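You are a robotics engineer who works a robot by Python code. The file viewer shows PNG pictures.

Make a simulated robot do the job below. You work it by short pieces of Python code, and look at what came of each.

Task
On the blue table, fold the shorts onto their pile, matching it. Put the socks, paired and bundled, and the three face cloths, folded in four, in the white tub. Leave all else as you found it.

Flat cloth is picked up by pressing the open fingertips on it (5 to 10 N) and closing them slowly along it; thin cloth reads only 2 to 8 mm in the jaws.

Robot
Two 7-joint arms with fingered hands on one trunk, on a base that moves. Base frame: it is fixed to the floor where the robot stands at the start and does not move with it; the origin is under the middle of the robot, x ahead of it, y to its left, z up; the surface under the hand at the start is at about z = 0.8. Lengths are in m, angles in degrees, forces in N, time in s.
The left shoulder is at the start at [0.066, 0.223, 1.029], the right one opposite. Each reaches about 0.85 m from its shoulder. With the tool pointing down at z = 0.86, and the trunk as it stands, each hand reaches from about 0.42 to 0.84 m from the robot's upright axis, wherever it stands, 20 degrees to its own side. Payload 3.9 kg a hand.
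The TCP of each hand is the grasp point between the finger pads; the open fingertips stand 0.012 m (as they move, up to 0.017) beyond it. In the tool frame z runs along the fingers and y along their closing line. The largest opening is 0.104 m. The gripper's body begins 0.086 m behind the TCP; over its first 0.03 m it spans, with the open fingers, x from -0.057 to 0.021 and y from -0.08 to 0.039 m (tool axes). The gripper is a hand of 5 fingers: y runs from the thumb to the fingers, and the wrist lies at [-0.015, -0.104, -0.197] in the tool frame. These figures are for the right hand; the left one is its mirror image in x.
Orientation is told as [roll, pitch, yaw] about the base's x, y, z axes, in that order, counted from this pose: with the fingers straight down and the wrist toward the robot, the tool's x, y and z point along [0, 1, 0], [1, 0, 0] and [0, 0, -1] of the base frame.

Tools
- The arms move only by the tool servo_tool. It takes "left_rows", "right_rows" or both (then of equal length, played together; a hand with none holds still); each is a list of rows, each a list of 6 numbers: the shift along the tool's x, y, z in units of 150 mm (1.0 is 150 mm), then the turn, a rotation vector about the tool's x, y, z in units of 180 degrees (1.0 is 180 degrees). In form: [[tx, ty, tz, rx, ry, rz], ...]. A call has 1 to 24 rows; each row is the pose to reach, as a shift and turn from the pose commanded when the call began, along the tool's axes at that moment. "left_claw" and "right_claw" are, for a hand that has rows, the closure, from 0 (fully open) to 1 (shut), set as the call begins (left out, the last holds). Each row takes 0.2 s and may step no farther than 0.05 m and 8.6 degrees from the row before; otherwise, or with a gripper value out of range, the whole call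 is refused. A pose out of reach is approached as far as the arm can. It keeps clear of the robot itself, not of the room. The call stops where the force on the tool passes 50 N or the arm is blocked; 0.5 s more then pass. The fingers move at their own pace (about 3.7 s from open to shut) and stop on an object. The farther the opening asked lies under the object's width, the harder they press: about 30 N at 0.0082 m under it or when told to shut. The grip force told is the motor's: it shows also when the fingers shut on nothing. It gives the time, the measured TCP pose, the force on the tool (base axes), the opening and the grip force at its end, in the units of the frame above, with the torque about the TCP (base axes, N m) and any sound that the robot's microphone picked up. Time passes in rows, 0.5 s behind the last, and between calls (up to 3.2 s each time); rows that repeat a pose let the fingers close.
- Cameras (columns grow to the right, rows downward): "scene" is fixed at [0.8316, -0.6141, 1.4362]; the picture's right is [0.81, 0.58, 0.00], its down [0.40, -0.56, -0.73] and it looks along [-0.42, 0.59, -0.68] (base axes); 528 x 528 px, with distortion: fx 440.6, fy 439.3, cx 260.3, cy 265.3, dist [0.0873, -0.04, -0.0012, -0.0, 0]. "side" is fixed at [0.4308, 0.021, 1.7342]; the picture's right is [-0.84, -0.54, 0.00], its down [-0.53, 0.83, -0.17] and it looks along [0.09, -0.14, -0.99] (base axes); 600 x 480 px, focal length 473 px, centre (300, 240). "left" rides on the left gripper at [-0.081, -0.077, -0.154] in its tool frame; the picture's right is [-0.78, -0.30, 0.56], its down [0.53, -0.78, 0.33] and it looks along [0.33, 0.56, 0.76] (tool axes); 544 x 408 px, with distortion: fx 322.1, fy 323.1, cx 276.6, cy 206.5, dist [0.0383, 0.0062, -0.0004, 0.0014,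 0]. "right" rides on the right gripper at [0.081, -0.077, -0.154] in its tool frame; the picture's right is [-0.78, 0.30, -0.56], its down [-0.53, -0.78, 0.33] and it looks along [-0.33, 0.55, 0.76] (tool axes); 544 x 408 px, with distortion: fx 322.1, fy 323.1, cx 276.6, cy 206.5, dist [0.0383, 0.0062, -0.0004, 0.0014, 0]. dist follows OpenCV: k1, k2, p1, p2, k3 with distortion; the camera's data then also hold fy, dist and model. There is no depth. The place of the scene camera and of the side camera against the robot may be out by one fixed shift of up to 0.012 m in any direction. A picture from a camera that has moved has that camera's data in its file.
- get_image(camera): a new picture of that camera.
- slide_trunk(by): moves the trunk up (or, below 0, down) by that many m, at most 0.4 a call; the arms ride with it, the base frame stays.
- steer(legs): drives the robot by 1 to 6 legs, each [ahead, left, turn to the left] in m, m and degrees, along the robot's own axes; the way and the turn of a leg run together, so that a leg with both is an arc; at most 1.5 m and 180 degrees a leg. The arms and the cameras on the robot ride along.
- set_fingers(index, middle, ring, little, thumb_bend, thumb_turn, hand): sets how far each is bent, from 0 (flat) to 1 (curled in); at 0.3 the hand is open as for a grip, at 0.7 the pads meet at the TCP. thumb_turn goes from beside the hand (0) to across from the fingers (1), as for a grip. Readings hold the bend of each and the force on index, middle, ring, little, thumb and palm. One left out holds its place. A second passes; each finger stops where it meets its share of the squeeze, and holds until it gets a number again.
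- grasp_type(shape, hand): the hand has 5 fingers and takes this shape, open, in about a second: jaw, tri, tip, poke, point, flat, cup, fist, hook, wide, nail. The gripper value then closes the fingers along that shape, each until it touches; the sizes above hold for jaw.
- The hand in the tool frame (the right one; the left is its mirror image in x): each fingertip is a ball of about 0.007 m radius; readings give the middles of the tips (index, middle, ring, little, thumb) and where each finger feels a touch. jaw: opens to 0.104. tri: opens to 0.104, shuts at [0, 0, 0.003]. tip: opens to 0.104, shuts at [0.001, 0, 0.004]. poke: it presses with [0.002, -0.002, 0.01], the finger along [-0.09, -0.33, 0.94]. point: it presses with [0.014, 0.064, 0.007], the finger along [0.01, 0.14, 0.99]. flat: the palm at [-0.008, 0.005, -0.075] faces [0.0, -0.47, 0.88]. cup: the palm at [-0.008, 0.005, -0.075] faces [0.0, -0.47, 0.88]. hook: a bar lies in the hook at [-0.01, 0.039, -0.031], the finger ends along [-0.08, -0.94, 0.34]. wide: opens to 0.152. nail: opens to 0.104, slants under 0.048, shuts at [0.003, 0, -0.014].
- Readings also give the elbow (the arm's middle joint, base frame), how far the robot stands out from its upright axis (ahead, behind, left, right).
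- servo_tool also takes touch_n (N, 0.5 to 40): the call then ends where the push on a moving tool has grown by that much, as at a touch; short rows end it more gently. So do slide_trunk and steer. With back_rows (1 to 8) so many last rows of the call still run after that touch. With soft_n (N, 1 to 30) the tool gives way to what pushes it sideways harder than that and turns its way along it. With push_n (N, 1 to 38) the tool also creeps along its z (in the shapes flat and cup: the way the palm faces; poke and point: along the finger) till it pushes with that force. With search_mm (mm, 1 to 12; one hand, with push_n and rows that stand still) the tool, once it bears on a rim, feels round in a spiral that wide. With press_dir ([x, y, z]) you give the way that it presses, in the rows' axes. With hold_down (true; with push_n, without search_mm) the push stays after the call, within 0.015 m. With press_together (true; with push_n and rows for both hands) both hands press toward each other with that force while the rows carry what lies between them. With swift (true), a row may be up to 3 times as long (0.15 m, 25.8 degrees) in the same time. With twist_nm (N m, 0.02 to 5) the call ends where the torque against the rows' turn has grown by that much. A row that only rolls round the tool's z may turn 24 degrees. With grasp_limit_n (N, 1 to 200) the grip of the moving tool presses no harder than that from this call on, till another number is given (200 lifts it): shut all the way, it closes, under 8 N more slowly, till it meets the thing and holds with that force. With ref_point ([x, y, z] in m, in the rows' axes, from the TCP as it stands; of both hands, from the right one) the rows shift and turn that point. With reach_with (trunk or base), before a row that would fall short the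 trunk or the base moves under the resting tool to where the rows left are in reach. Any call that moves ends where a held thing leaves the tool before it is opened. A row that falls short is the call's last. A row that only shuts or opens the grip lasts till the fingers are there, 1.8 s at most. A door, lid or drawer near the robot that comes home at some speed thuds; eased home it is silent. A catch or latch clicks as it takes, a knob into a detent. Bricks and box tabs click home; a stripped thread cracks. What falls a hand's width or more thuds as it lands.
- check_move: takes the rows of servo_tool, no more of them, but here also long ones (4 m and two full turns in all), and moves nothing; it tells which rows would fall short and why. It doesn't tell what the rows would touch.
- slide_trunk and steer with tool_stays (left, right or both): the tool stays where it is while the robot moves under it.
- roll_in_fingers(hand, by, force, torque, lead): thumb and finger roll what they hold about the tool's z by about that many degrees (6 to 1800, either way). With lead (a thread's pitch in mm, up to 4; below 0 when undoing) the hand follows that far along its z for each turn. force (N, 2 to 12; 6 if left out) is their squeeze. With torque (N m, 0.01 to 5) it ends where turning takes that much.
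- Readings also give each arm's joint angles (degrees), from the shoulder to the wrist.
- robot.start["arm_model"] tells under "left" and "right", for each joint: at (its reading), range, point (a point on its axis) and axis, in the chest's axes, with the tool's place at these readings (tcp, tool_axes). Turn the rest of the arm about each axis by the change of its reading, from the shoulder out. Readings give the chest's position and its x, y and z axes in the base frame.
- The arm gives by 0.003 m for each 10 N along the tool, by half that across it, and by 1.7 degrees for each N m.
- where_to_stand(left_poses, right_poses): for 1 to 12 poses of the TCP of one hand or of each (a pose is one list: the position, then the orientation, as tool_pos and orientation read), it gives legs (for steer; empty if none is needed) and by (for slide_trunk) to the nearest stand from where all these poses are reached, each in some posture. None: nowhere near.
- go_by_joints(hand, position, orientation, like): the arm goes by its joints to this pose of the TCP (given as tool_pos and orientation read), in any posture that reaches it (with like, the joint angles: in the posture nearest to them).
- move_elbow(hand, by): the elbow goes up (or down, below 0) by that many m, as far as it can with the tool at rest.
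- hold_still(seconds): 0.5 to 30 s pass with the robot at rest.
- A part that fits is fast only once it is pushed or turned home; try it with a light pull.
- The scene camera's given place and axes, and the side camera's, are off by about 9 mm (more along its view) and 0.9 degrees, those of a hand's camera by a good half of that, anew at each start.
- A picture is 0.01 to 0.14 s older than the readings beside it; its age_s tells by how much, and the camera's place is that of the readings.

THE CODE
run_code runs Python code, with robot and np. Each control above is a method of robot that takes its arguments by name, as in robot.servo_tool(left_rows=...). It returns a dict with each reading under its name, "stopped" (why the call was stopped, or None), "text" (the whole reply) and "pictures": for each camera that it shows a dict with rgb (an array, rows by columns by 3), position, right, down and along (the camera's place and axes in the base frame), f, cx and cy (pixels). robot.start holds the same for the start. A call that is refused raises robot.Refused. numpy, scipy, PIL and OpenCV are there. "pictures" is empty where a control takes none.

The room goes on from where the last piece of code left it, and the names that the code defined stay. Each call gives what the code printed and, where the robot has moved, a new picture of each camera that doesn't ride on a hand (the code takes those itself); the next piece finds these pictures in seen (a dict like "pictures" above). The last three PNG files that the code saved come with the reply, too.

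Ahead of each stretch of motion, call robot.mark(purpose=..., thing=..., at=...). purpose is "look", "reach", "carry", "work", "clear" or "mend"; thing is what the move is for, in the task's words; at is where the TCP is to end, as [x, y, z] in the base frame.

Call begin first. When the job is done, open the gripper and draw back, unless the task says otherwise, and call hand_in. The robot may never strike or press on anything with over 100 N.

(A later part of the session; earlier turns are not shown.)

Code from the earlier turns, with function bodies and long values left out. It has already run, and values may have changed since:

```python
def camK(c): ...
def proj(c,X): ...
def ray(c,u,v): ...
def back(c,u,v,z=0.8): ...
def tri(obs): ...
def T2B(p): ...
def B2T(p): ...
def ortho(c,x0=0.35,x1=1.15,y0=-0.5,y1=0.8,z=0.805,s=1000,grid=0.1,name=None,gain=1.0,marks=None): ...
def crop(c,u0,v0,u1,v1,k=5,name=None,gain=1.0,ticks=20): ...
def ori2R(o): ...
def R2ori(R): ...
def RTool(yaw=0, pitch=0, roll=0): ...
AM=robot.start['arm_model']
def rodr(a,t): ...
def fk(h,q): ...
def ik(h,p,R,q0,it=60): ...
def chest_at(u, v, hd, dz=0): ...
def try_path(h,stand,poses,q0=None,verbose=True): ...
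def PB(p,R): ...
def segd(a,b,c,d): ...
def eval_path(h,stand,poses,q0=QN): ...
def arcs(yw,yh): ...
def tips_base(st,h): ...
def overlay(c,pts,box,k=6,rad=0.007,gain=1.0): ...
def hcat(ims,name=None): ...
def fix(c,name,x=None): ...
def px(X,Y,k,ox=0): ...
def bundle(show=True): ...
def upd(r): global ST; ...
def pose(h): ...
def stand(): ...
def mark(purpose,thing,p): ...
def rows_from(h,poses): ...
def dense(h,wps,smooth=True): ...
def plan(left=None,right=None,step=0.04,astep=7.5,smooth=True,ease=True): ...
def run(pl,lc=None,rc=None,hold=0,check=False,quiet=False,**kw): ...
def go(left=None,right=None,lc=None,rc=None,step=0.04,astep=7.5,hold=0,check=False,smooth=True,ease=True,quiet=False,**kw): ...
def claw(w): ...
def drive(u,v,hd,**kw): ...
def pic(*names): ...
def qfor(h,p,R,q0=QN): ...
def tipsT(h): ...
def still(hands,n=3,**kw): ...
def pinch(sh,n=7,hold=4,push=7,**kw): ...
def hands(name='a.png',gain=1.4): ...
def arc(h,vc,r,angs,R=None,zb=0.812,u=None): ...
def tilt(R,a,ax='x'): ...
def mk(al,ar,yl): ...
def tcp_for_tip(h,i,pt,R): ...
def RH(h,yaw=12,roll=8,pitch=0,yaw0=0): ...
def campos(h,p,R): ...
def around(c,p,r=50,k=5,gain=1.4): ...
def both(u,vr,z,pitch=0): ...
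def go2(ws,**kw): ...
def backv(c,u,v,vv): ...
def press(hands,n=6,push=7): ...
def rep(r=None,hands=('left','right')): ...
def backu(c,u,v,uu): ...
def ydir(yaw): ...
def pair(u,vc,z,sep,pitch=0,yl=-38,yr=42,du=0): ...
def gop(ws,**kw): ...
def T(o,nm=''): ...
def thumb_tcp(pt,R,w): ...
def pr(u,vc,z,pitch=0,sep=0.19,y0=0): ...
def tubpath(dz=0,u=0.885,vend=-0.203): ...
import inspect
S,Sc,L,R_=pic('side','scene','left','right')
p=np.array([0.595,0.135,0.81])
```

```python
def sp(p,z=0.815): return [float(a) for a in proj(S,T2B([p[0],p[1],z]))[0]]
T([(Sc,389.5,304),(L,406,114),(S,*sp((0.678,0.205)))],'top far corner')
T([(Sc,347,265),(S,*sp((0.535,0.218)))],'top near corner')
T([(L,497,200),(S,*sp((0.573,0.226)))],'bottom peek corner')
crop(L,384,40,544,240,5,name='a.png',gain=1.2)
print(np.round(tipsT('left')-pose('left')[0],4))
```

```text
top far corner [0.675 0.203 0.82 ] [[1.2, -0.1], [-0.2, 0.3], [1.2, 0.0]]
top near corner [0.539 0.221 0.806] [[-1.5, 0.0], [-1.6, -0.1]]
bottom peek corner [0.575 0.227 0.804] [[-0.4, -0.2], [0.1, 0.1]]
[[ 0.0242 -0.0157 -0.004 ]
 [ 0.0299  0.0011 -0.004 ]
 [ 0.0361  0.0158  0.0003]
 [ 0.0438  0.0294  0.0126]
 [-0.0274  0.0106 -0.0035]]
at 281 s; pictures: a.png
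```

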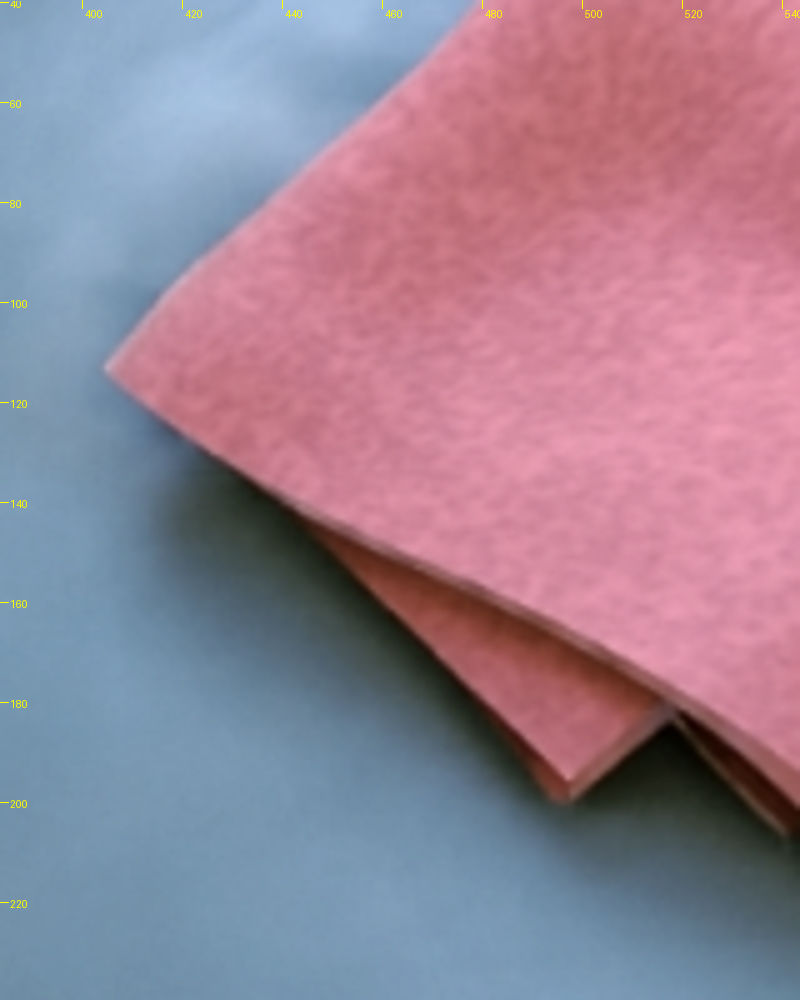

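```python
mark('mend','pink face cloth',(0.60,-0.03,0.823))
RL=RTool(-6)
r=go(left=[((0.618,0.29,0.87),RTool(-12)),((0.622,0.25,0.826),RL)],right=[((0.64,-0.17,0.98),RTool(88)),((0.68,-0.24,0.985),RTool(88))],lc=claw(0.048),step=0.035)
print(np.round(tipsT('left'),3))
r=go(left=[((0.621,0.23,0.8225),RL),((0.612,0.12,0.8225),RL)],step=0.014,ease=False)
S,Sc,L=pic('side','scene','left')
p=np.array([0.595,0.11,0.81])
hcat([around(Sc,p,70,5),crop(L,130,60,480,408,2,gain=1.2)],'a.png')
```

```text
left t=283.6 [0.622  0.2504 0.8261] rpy [-0.2  0.2 -6.1] F [-0.1 -0.   0.9] w 0.0467 g 0.0 q [ 127   52 -123  118   70  -44   51] elb [0.29 0.45 1.11]
right t=283.6 [ 0.6797 -0.2403  0.9845] rpy [ 0.3 -0.1 87.7] F [0.5 0.5 0.2] w 0.0505 g 0.1 q [ 141   81 -104  110  126  -81  -35] elb [ 0.5  -0.55  1.07]
[[0.652 0.241 0.822]
 [0.654 0.258 0.823]
 [0.656 0.275 0.826]
 [0.659 0.289 0.836]
 [0.589 0.254 0.824]]
left t=286.0 [0.6122 0.1193 0.8224] rpy [ 0.3  0.  -6.1] F [0.1 0.  0.5] w 0.0467 g 0.1 q [ 122   34 -115  126   58  -56   79] elb [0.38 0.4  1.12]
at 286 s; pictures: scene, side, a.png
```

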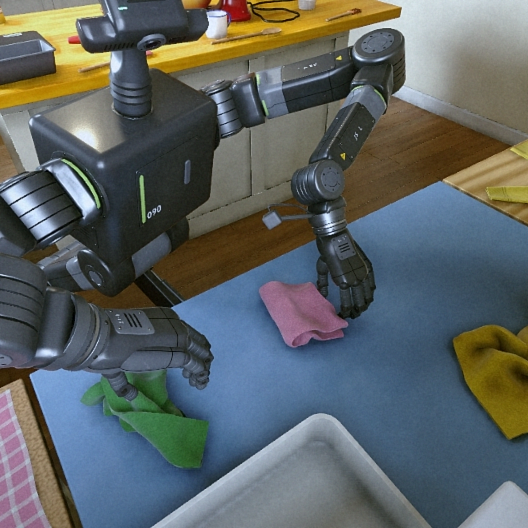

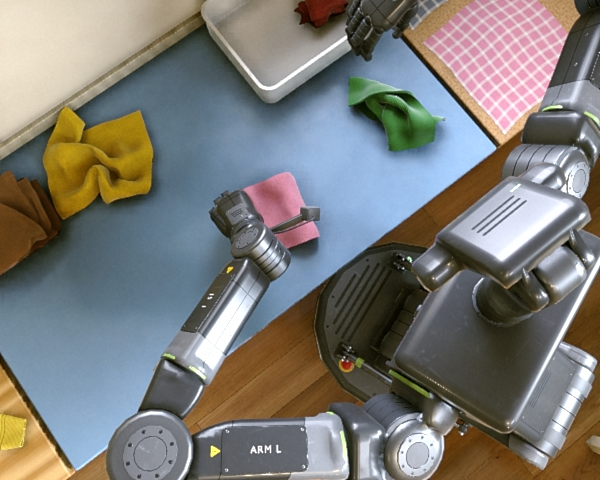

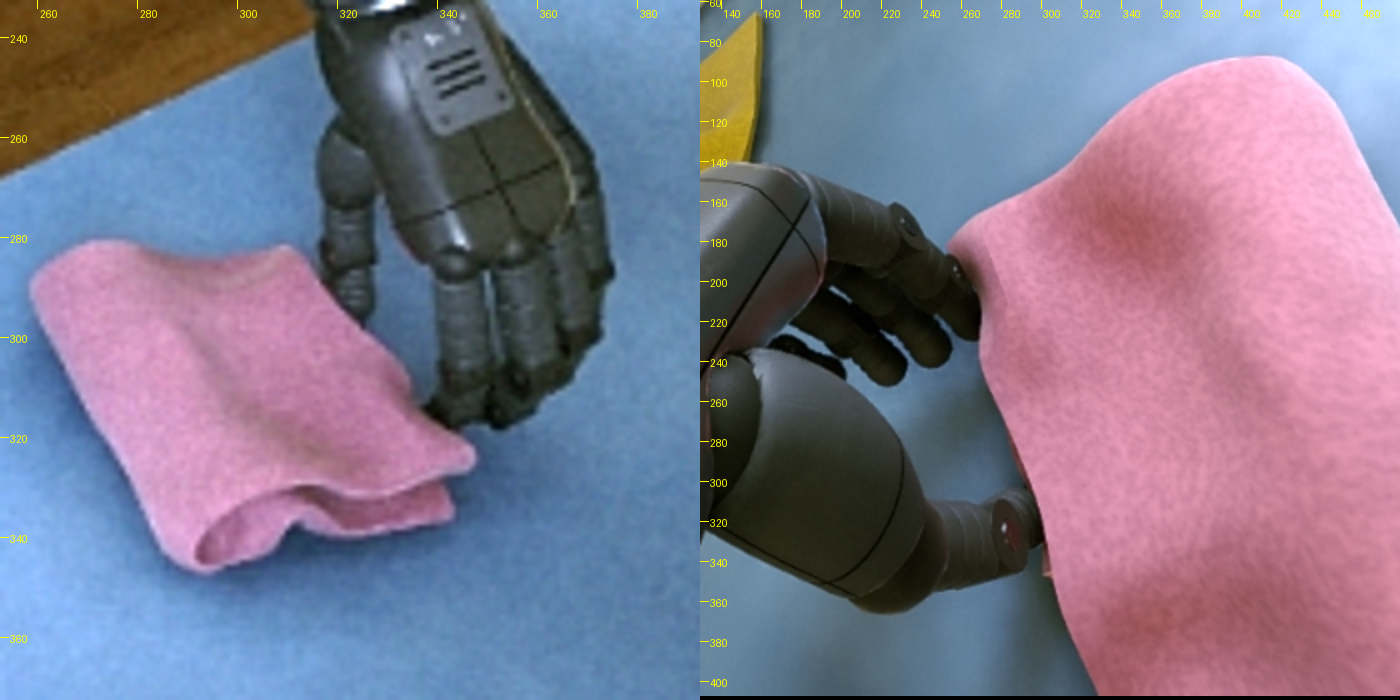

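```python
R_=pic('right')
T([(Sc,347.5,324),(L,254,181)],'top far corner')
print(np.round(tipsT('left'),3))
for z in (0.804,0.81): print(np.round(B2T(back(Sc,343,334,z)),3),np.round(B2T(back(Sc,292,346,z)),3))
hcat([crop(L,230,150,350,390,4,gain=1.5),crop(R_,100,0,400,240,4,gain=1.2)],'a.png')
ortho(S,0.45,0.8,-0.15,0.2,z=0.815,s=2000,grid=0.05,name='b.png')
```

```text
top far corner [0.667 0.102 0.826] [[0.3, -0.3], [1.1, -0.3]]
[[0.642 0.11  0.818]
 [0.644 0.127 0.819]
 [0.647 0.144 0.823]
 [0.649 0.158 0.833]
 [0.58  0.123 0.82 ]]
[0.668 0.094 0.804] [0.636 0.003 0.804]
[0.671 0.09  0.81 ] [0.639 0.    0.81 ]
at 286 s; pictures: a.png, b.png
```

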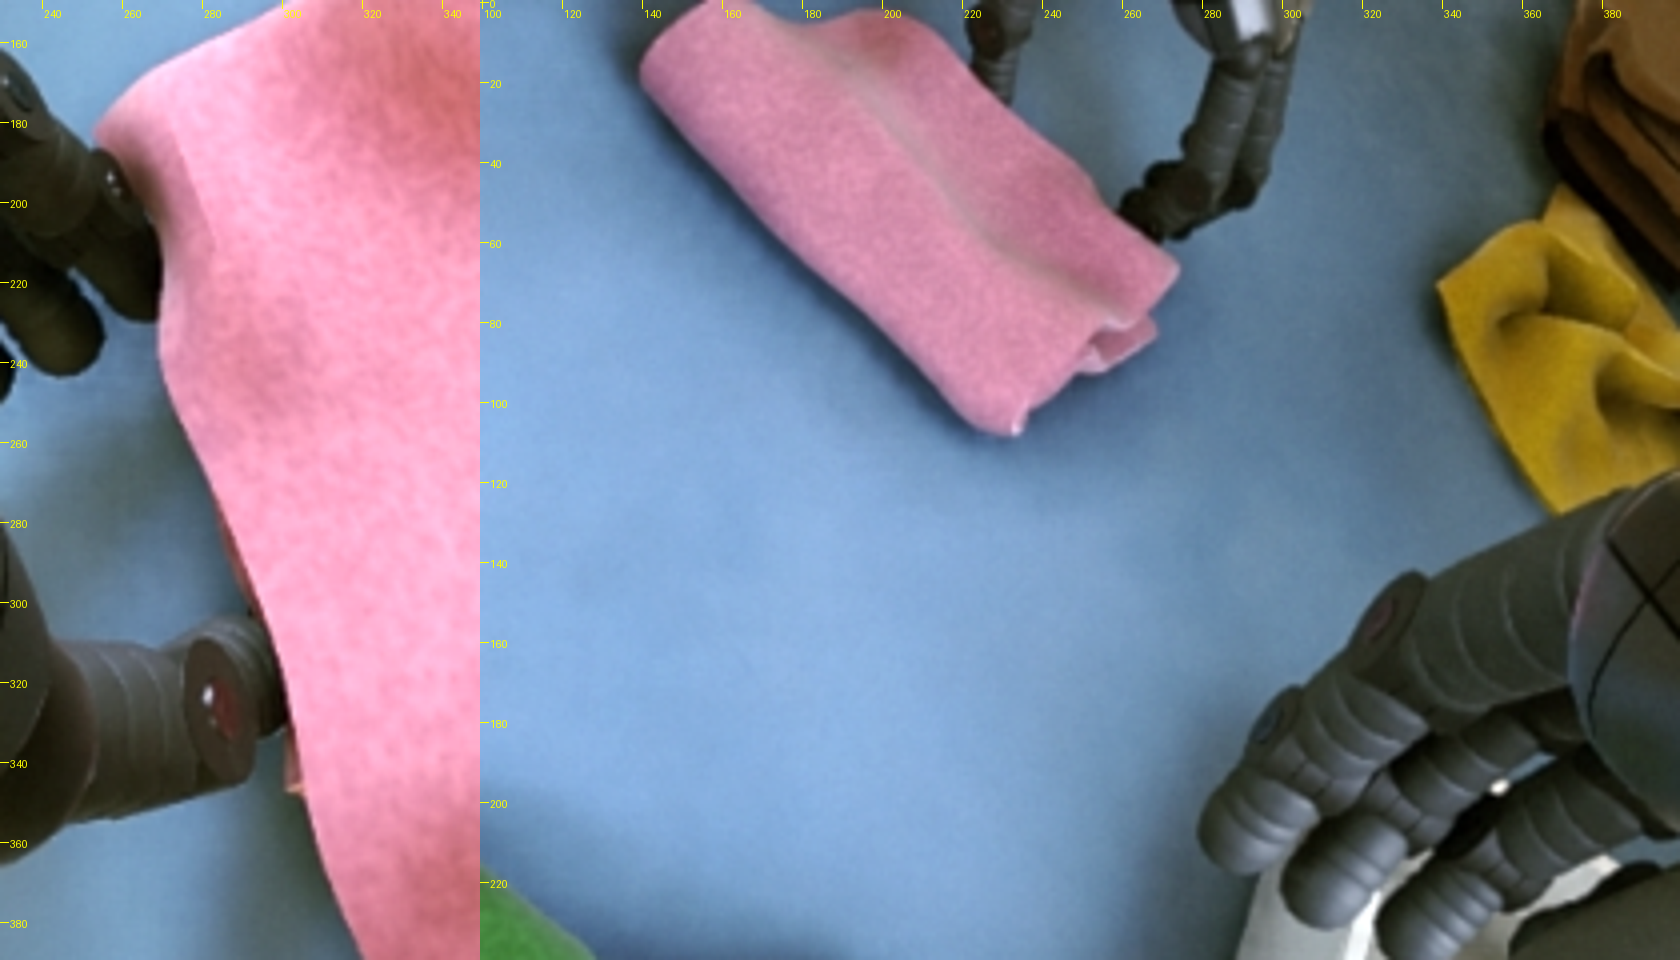

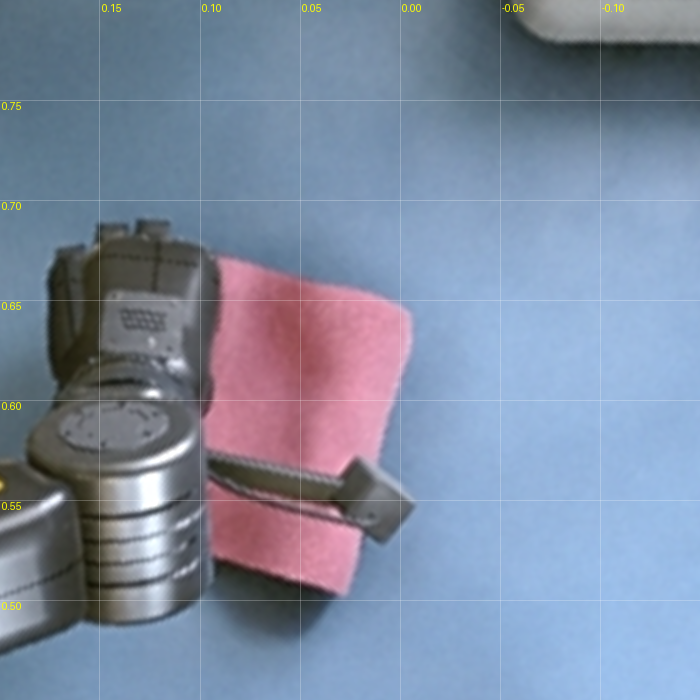

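```python
mark('mend','pink face cloth',(0.606,0.065,0.836))
r=go(left=[((0.612,0.116,0.831),RL),((0.610,0.10,0.834),RL),((0.606,0.065,0.836),RL)],step=0.012,ease=False)
S,Sc,L,R_=pic('side','scene','left','right')
p=np.array([0.595,0.06,0.81])
hcat([around(Sc,p,70,5),crop(L,130,60,480,408,2,gain=1.2)],'a.png')
hcat([crop(R_,100,0,400,240,3,gain=1.2),ortho(S,0.45,0.8,-0.15,0.2,z=0.815,s=2000,grid=0.05)],'b.png')
```

```text
left t=287.7 [0.6066 0.0653 0.8351] rpy [ 0.1 -0.3 -5.6] F [-0.2  0.2  0.9] w 0.0467 g 0.1 q [ 123   25 -111  126   59  -62   88] elb [0.41 0.36 1.14]
at 288 s; pictures: scene, side, a.png, b.png
```

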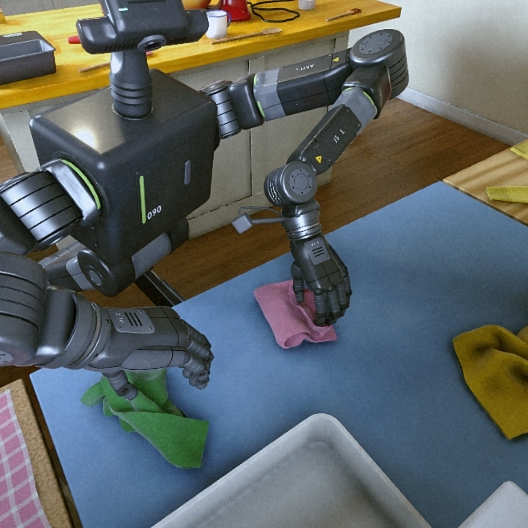

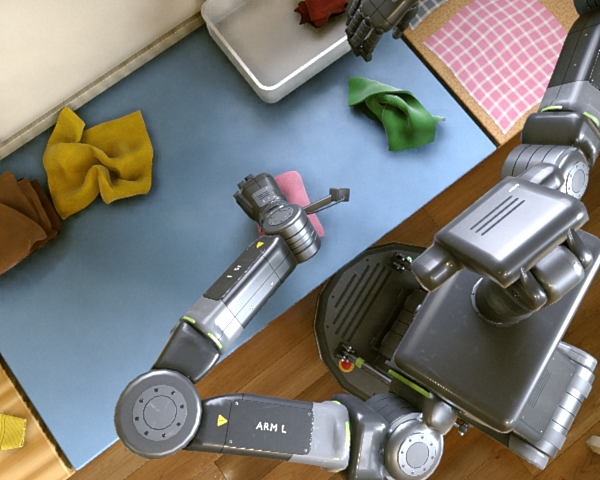

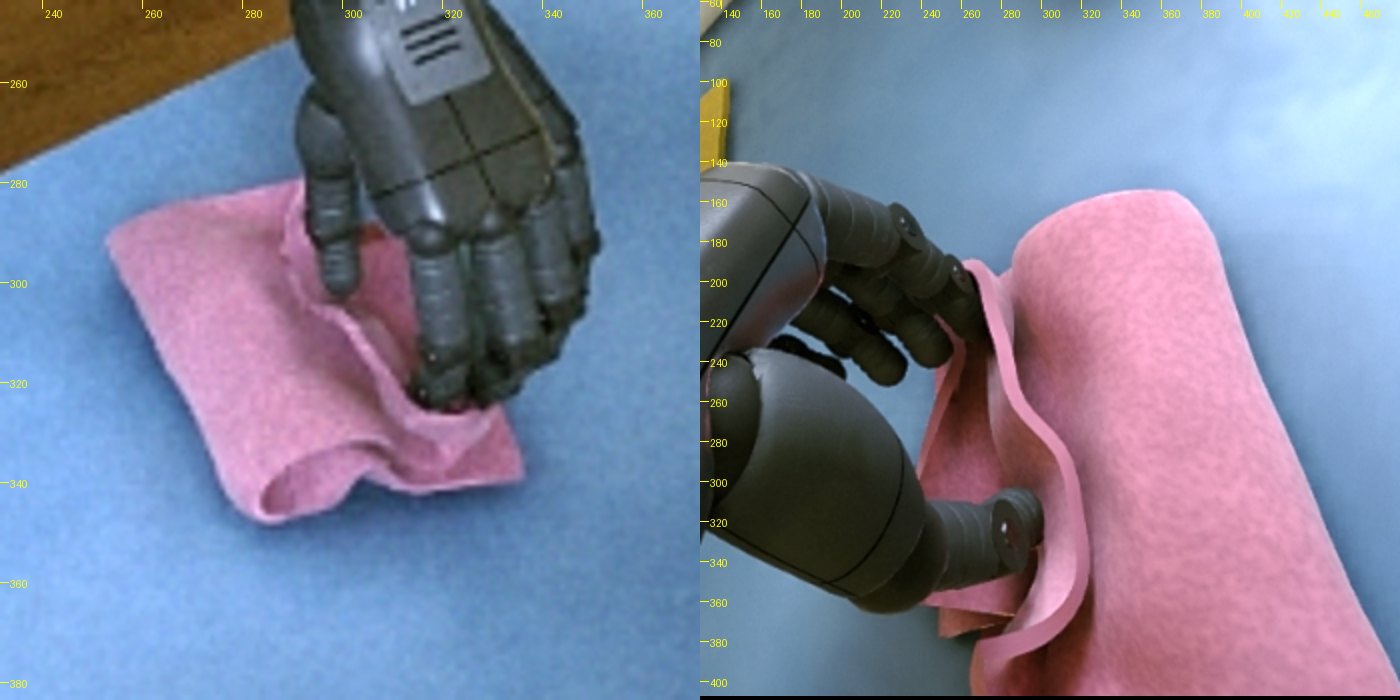

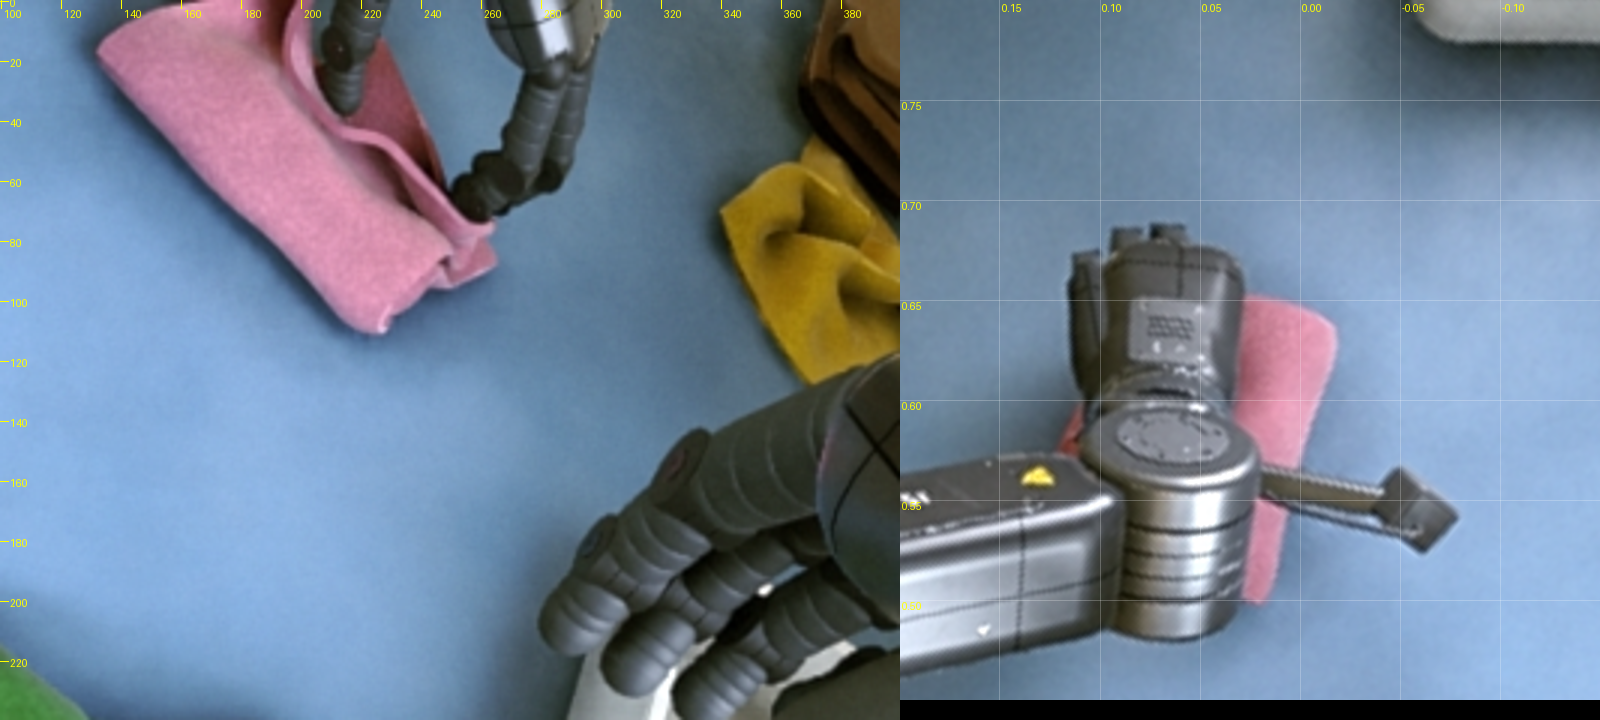

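```python
print(AM['left']['_r'].tolist())
mark('mend','pink face cloth',(0.595,-0.05,0.835))
W_=[((0.603,0.03,0.838),RTool(-9)),((0.597,-0.03,0.836),RTool(-12))]
go(left=W_,step=0.014,ease=False,check=True)
r=go(left=W_,step=0.014,ease=False)
S,Sc,L,R_=pic('side','scene','left','right')
p=np.array([0.595,0.02,0.81])
hcat([around(Sc,p,70,5),crop(L,130,60,480,408,2,gain=1.2)],'a.png')
hcat([crop(R_,60,0,360,240,3,gain=1.2),ortho(S,0.45,0.8,-0.2,0.15,z=0.815,s=2000,grid=0.05)],'b.png')
```

```text
[[-66.0, 170.0], [-23.0, 147.0], [-147.0, 147.0], [2.0, 144.0], [-164.0, 164.0], [-115.0, 115.0], [-172.0, 172.0]]
every row is in reach
left fingertips at the last pose, as now bent (base frame): [[0.574, -0.251, 0.833], [0.583, -0.236, 0.833], [0.592, -0.222, 0.837], [0.602, -0.21, 0.849], [0.524, -0.212, 0.834]]
left t=289.6 [ 0.5964 -0.0298  0.8367] rpy [ -0.1   0.  -12.2] F [0.1 0.3 1.3] w 0.0467 g 0.0 q [ 122   10 -106  122   61  -64   91] elb [0.46 0.29 1.14]
at 290 s; pictures: scene, side, a.png, b.png
```

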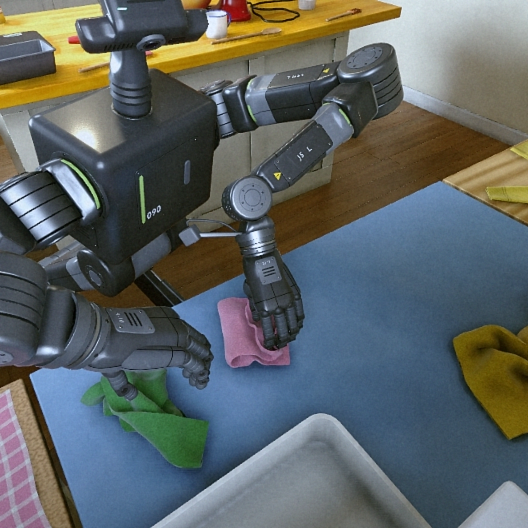

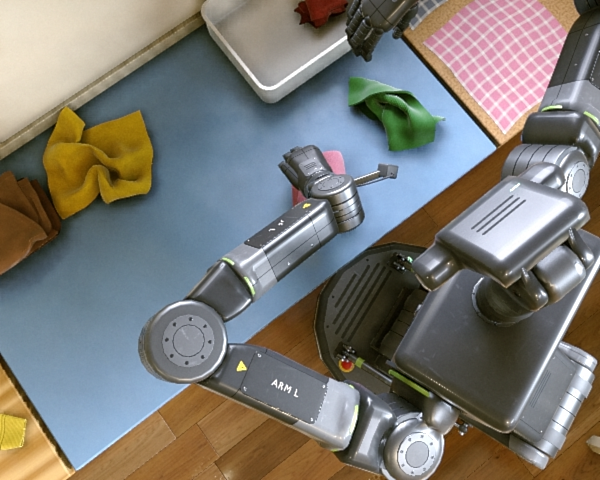

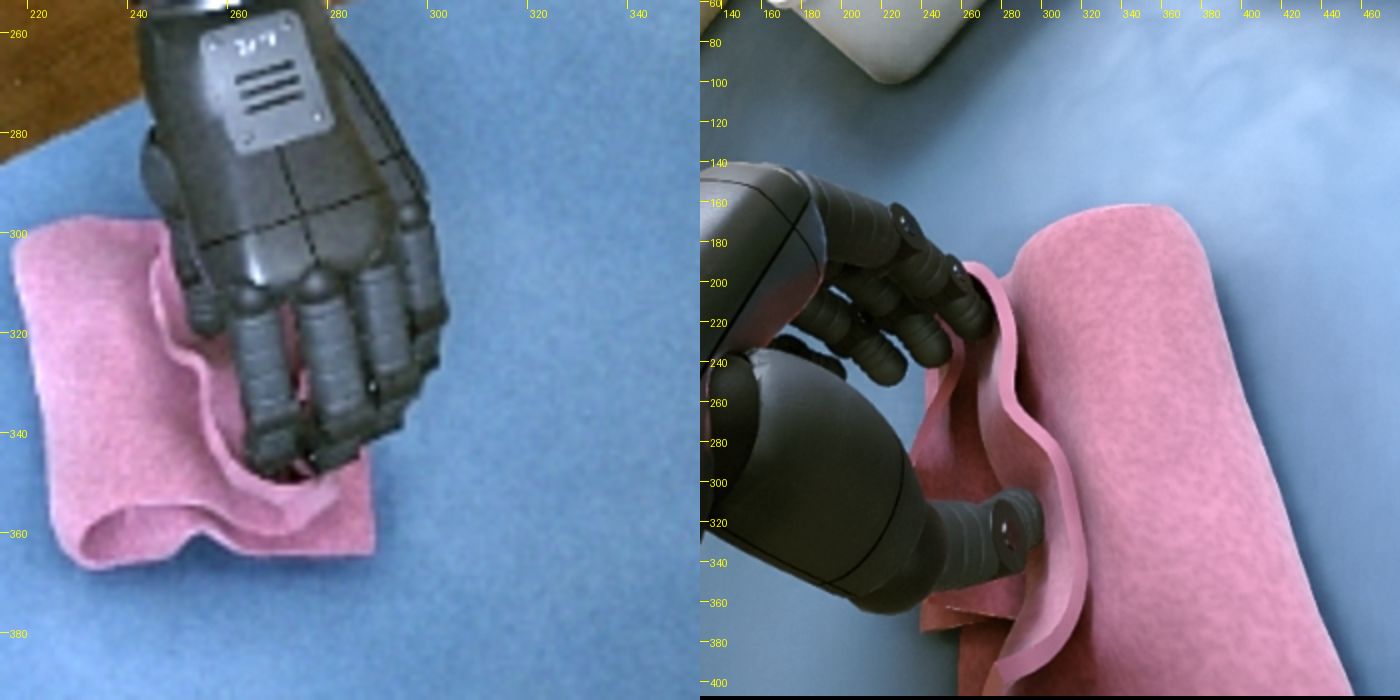

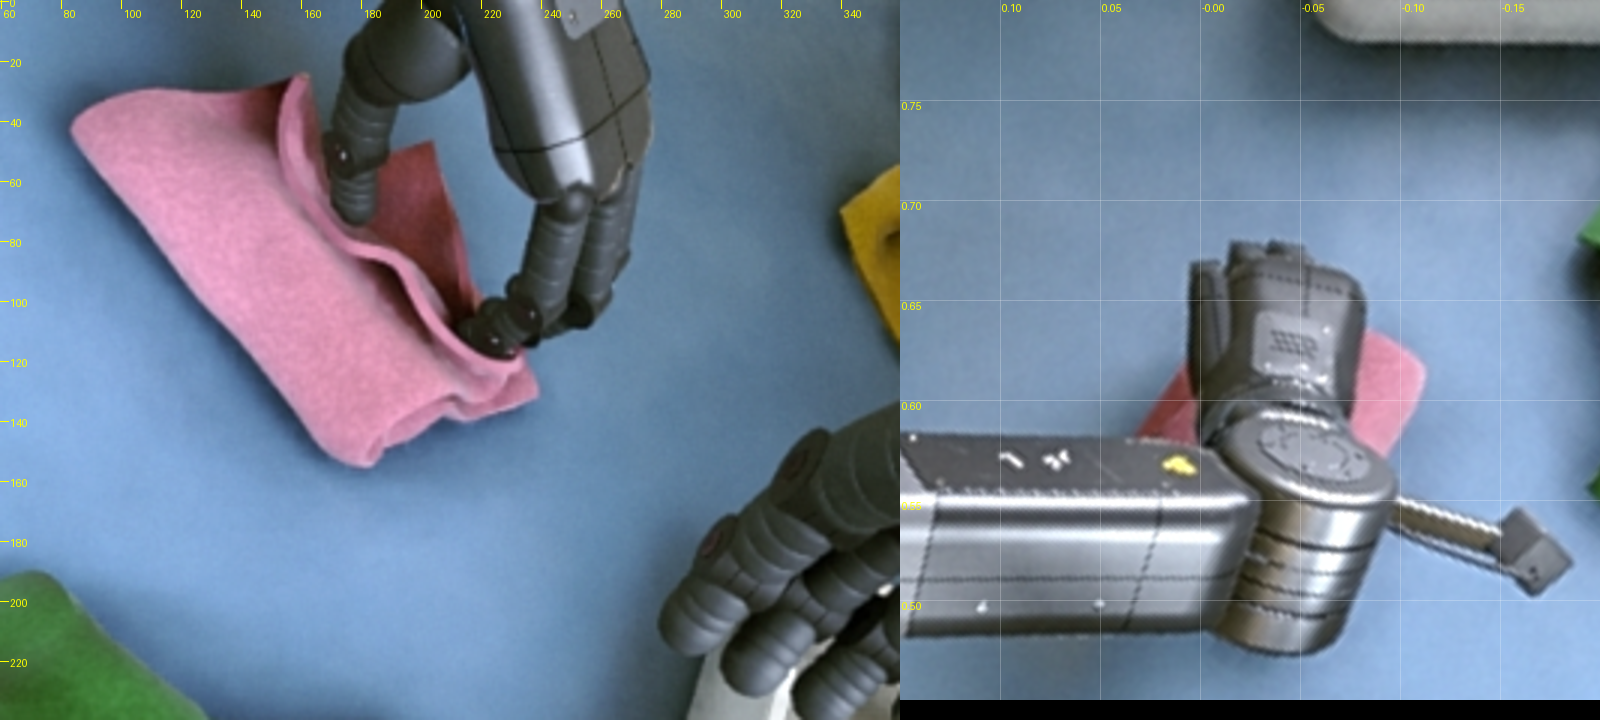

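```python
tp=tipsT('left')
hcat([ortho(c,0.48,0.70,-0.13,0.07,z=0.809,s=2600,grid=0.02,marks=list(tp),gain=1.3) for c in (L,R_,Sc)],'a.png')
print(np.round(tp,3))
T([(L,238,375),(R_,203,47)],'short layer corner')
T([(Sc,289,364),(R_,238,131)],'bottom far corner')
T([(L,279,392),(R_,161,24)],'top near corner')
```

```text
[[ 0.625 -0.042  0.832]
 [ 0.629 -0.026  0.833]
 [ 0.633 -0.009  0.837]
 [ 0.638  0.005  0.847]
 [ 0.565 -0.023  0.834]]
short layer corner [0.569 0.034 0.823] [[-10.6, -1.6], [-4.8, 2.0]]
bottom far corner [ 0.661 -0.023  0.804] [[0.2, -0.7], [-0.1, 0.9]]
top near corner [ 0.533 -0.018  0.864] [[0.0, 0.0], [0.0, -0.0]]
at 290 s; pictures: a.png
```

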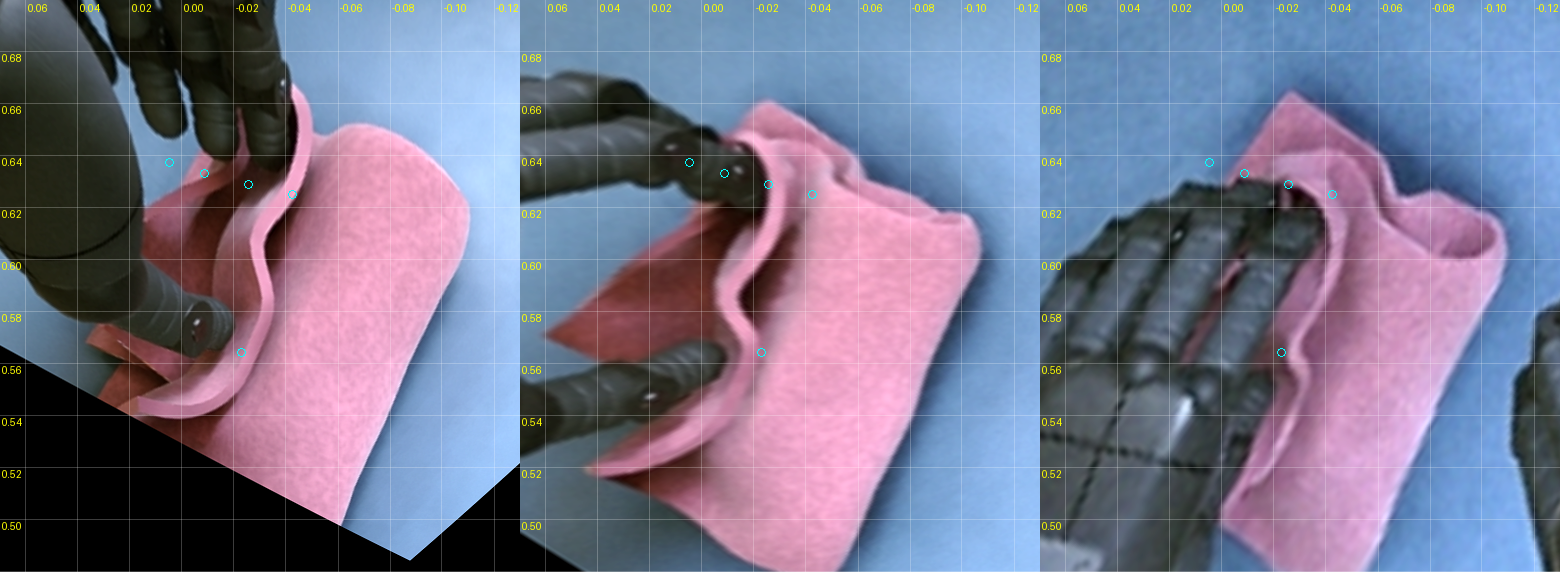

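```python
mark('mend','pink face cloth',(0.602,-0.014,0.817))
r=go(left=[((0.601,-0.016,0.835),RTool(-26)),((0.602,-0.014,0.825),RTool(-32))],step=0.012)
press(['left'],5,8)
pinch({'left':(0,0,0)},n=1,hold=1,push=8)
r=go(left=[((0.604,-0.005,0.86),RTool(-32))],step=0.02)
S,Sc,L,R_=pic('side','scene','left','right')
p=np.array([0.595,-0.02,0.83])
hcat([around(Sc,p,70,5),crop(L,130,60,480,408,2,gain=1.2)],'a.png')
crop(R_,60,0,360,240,3,gain=1.2,name='b.png')
```

```text
left t=290.9 [ 0.6023 -0.0144  0.826 ] rpy [  0.1  -0.2 -32. ] F [ 0.3 -0.1  4.4] w 0.0475 g 0.0 q [ 120   17 -110  120   63  -48   66] elb [0.44 0.33 1.13]
left t=292.7 [ 0.6026 -0.0147  0.8244] rpy [  0.   -0.3 -32.1] F [-1.2  0.7  7.7] w 0.0464 g 0.1 q [ 120   17 -110  120   63  -47   66] elb [0.44 0.33 1.13]
left t=295.4 [ 0.603  -0.0139  0.8241] rpy [  0.1  -0.1 -32.1] F [0.3 1.8 8.6] w 0.003 g 29.8 q [ 120   17 -110  120   63  -47   66] elb [0.44 0.33 1.13]
left t=296.5 [ 0.6035 -0.005   0.8566] rpy [  0.    0.2 -32. ] F [-0.2 -0.3  0.3] w 0.003 g 30.1 q [ 124   20 -108  120   71  -48   61] elb [0.43 0.34 1.15]
at 297 s; pictures: scene, side, a.png, b.png
```

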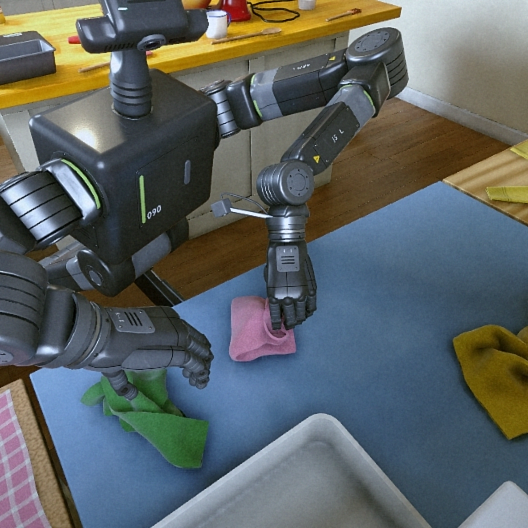

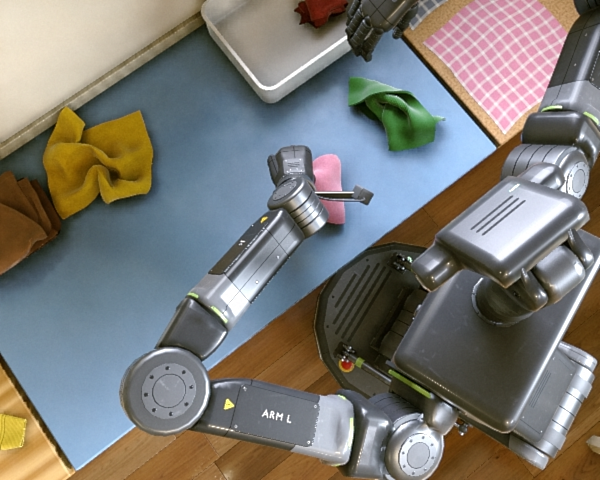

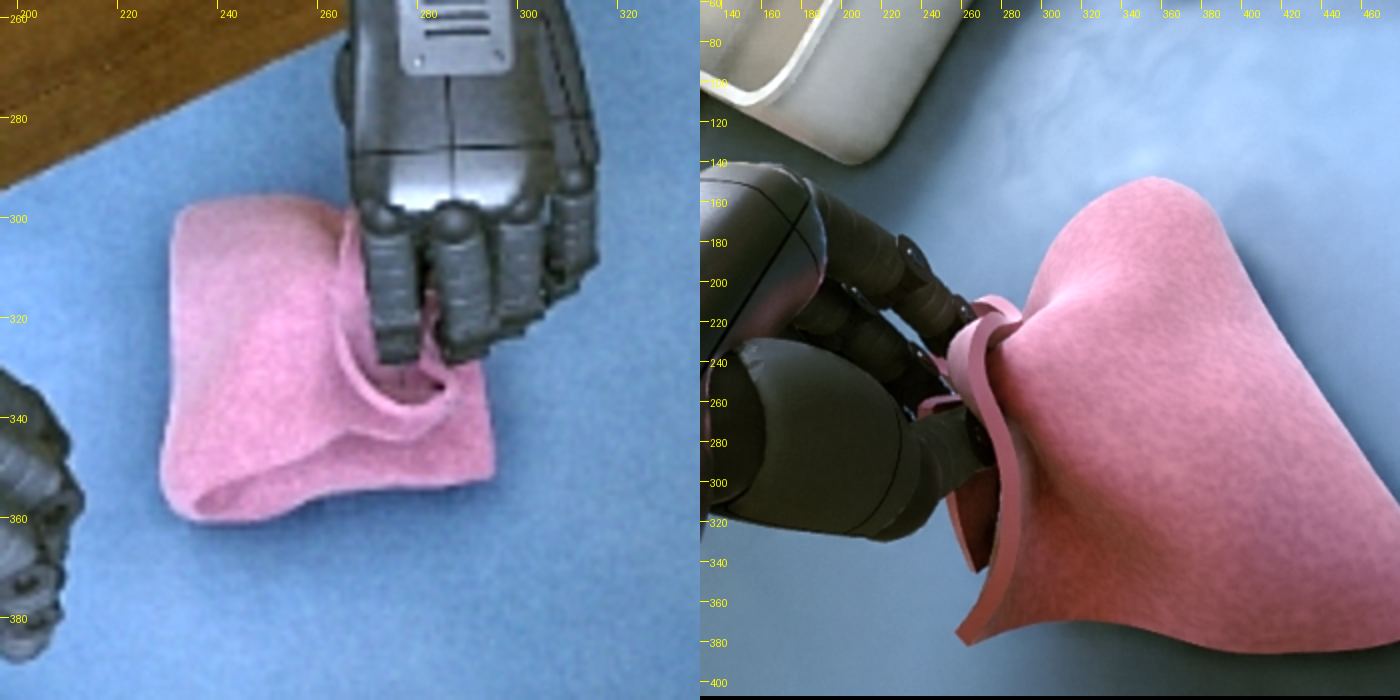

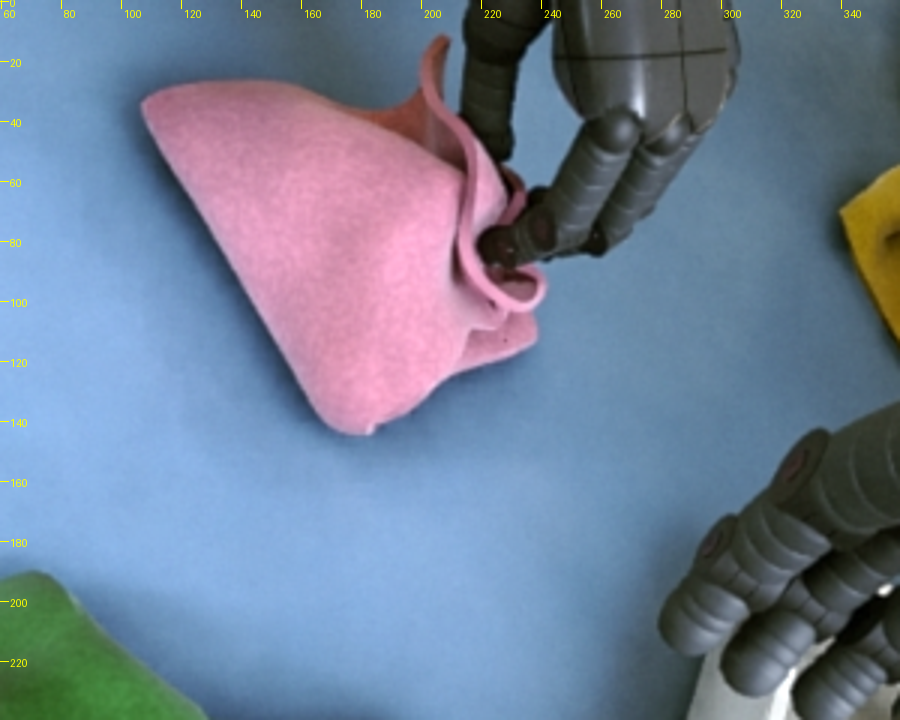

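```python
mark('mend','pink face cloth',(0.62,0.19,1.07))
r=go(left=[((0.604,-0.01,0.94),RTool(-30)),((0.61,0.04,1.04),RTool(-24)),((0.62,0.19,1.075),RTool(-12))],step=0.03)
S,Sc,L,R_=pic('side','scene','left','right')
p=pose('left')[0]-[0,0,0.12]
hcat([around(Sc,p,90,4),around(S,p,90,4)],'a.png')
hcat([crop(L,0,0,544,408,2,gain=1.3).resize((800,600)),crop(R_,0,0,544,408,2,gain=1.3).resize((800,600))],'b.png')
```

```text
left t=300.5 [0.6194 0.1901 1.0747] rpy [  0.1   0.1 -12.1] F [ 0.  -0.3  0.2] w 0.0027 g 29.7 q [142  43 -96 104 105 -72  32] elb [0.3  0.41 1.19]
at 300 s; pictures: scene, side, a.png, b.png
```

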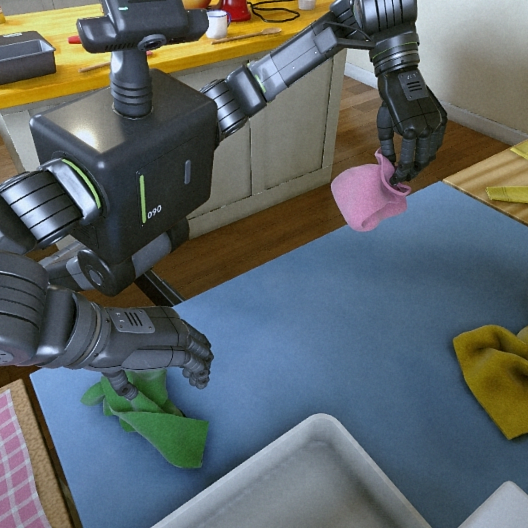

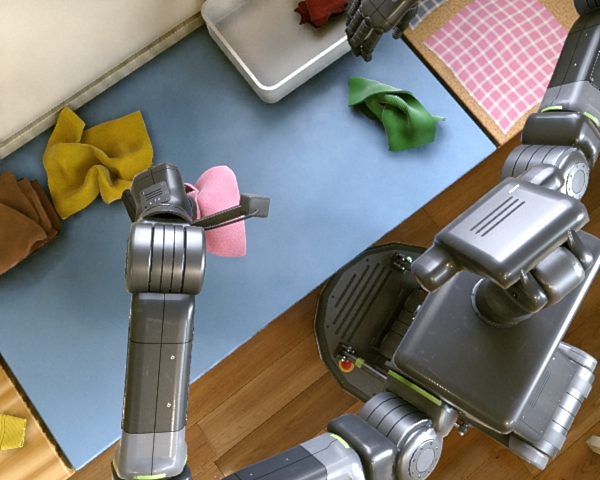

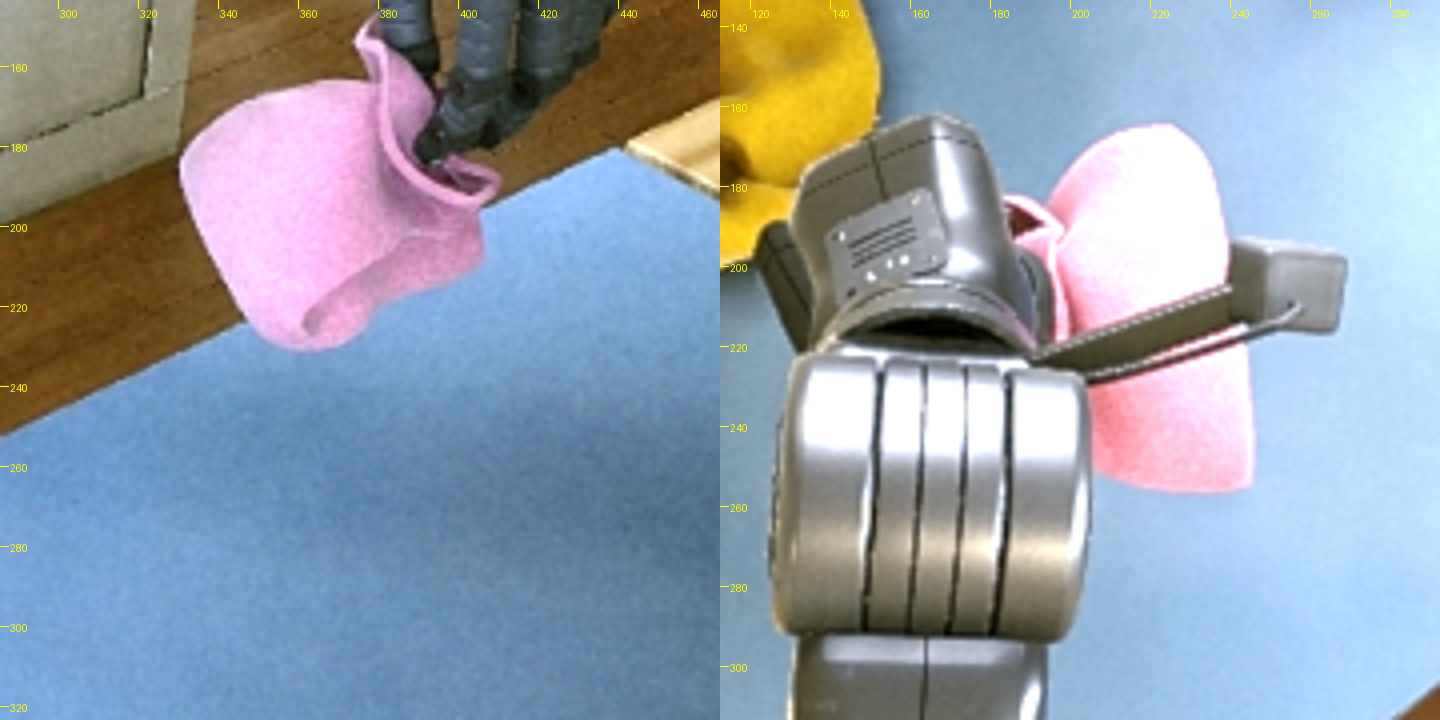

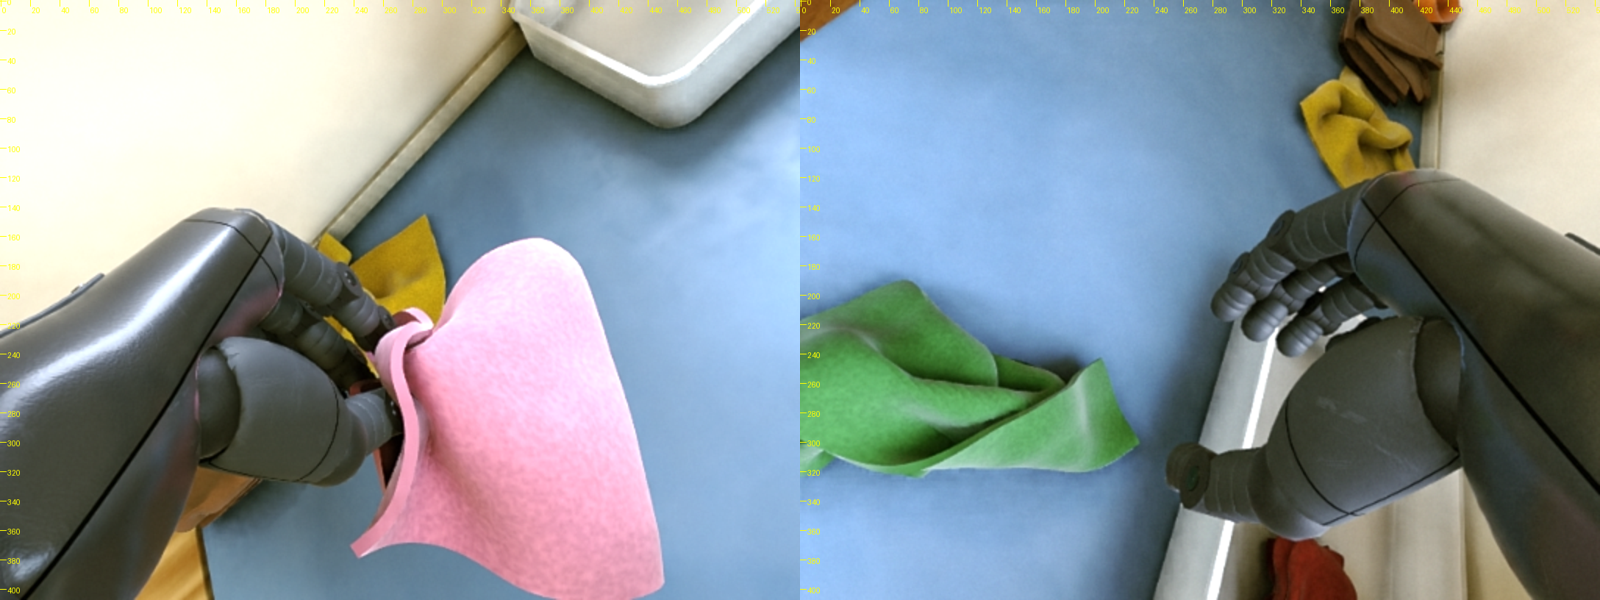

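```python
mark('mend','pink face cloth',(0.605,0.175,0.829))
r=go(left=[((0.61,0.15,0.97),RTool(-5)),((0.605,0.145,0.885),RTool(-2)),((0.605,0.165,0.845),RTool(-2)),((0.605,0.175,0.829),RTool(-2))],step=0.035)
r=go(left=[((0.605,0.174,0.833),RTool(-2))],lc=claw(0.04),hold=1,quiet=True)
mark('clear','pink face cloth',(0.60,0.36,0.93))
r=go(left=[((0.605,0.18,0.885),RTool(-2)),((0.603,0.26,0.925),RTool(-8)),((0.60,0.36,0.93),RTool(-15))],step=0.035)
S,Sc,L,R_=pic('side','scene','left','right')
p=np.array([0.595,0.14,0.82])
hcat([ortho(S,0.45,0.8,-0.02,0.33,z=0.82,s=2000,grid=0.05),around(Sc,p,70,5)],'a.png')
hcat([crop(L,0,0,544,408,2,gain=1.3).resize((800,600)),crop(R_,0,0,544,408,2,gain=1.3).resize((800,600))],'b.png')
```

```text
left t=302.7 [0.6049 0.1729 0.8297] rpy [-0.5 -0.2 -2. ] F [-0.1 -0.6  2.6] w 0.0023 g 30.2 q [ 123   44 -116  127   59  -56   74] elb [0.33 0.43 1.12]
left t=306.1 [0.5998 0.3605 0.93  ] rpy [ -0.2   0.1 -14.8] F [-0.4 -0.1  0.3] w 0.0403 g 0.1 q [ 132   66 -111  105  102  -57    3] elb [0.21 0.47 1.1 ]
at 306 s; pictures: scene, side, a.png, b.png
```

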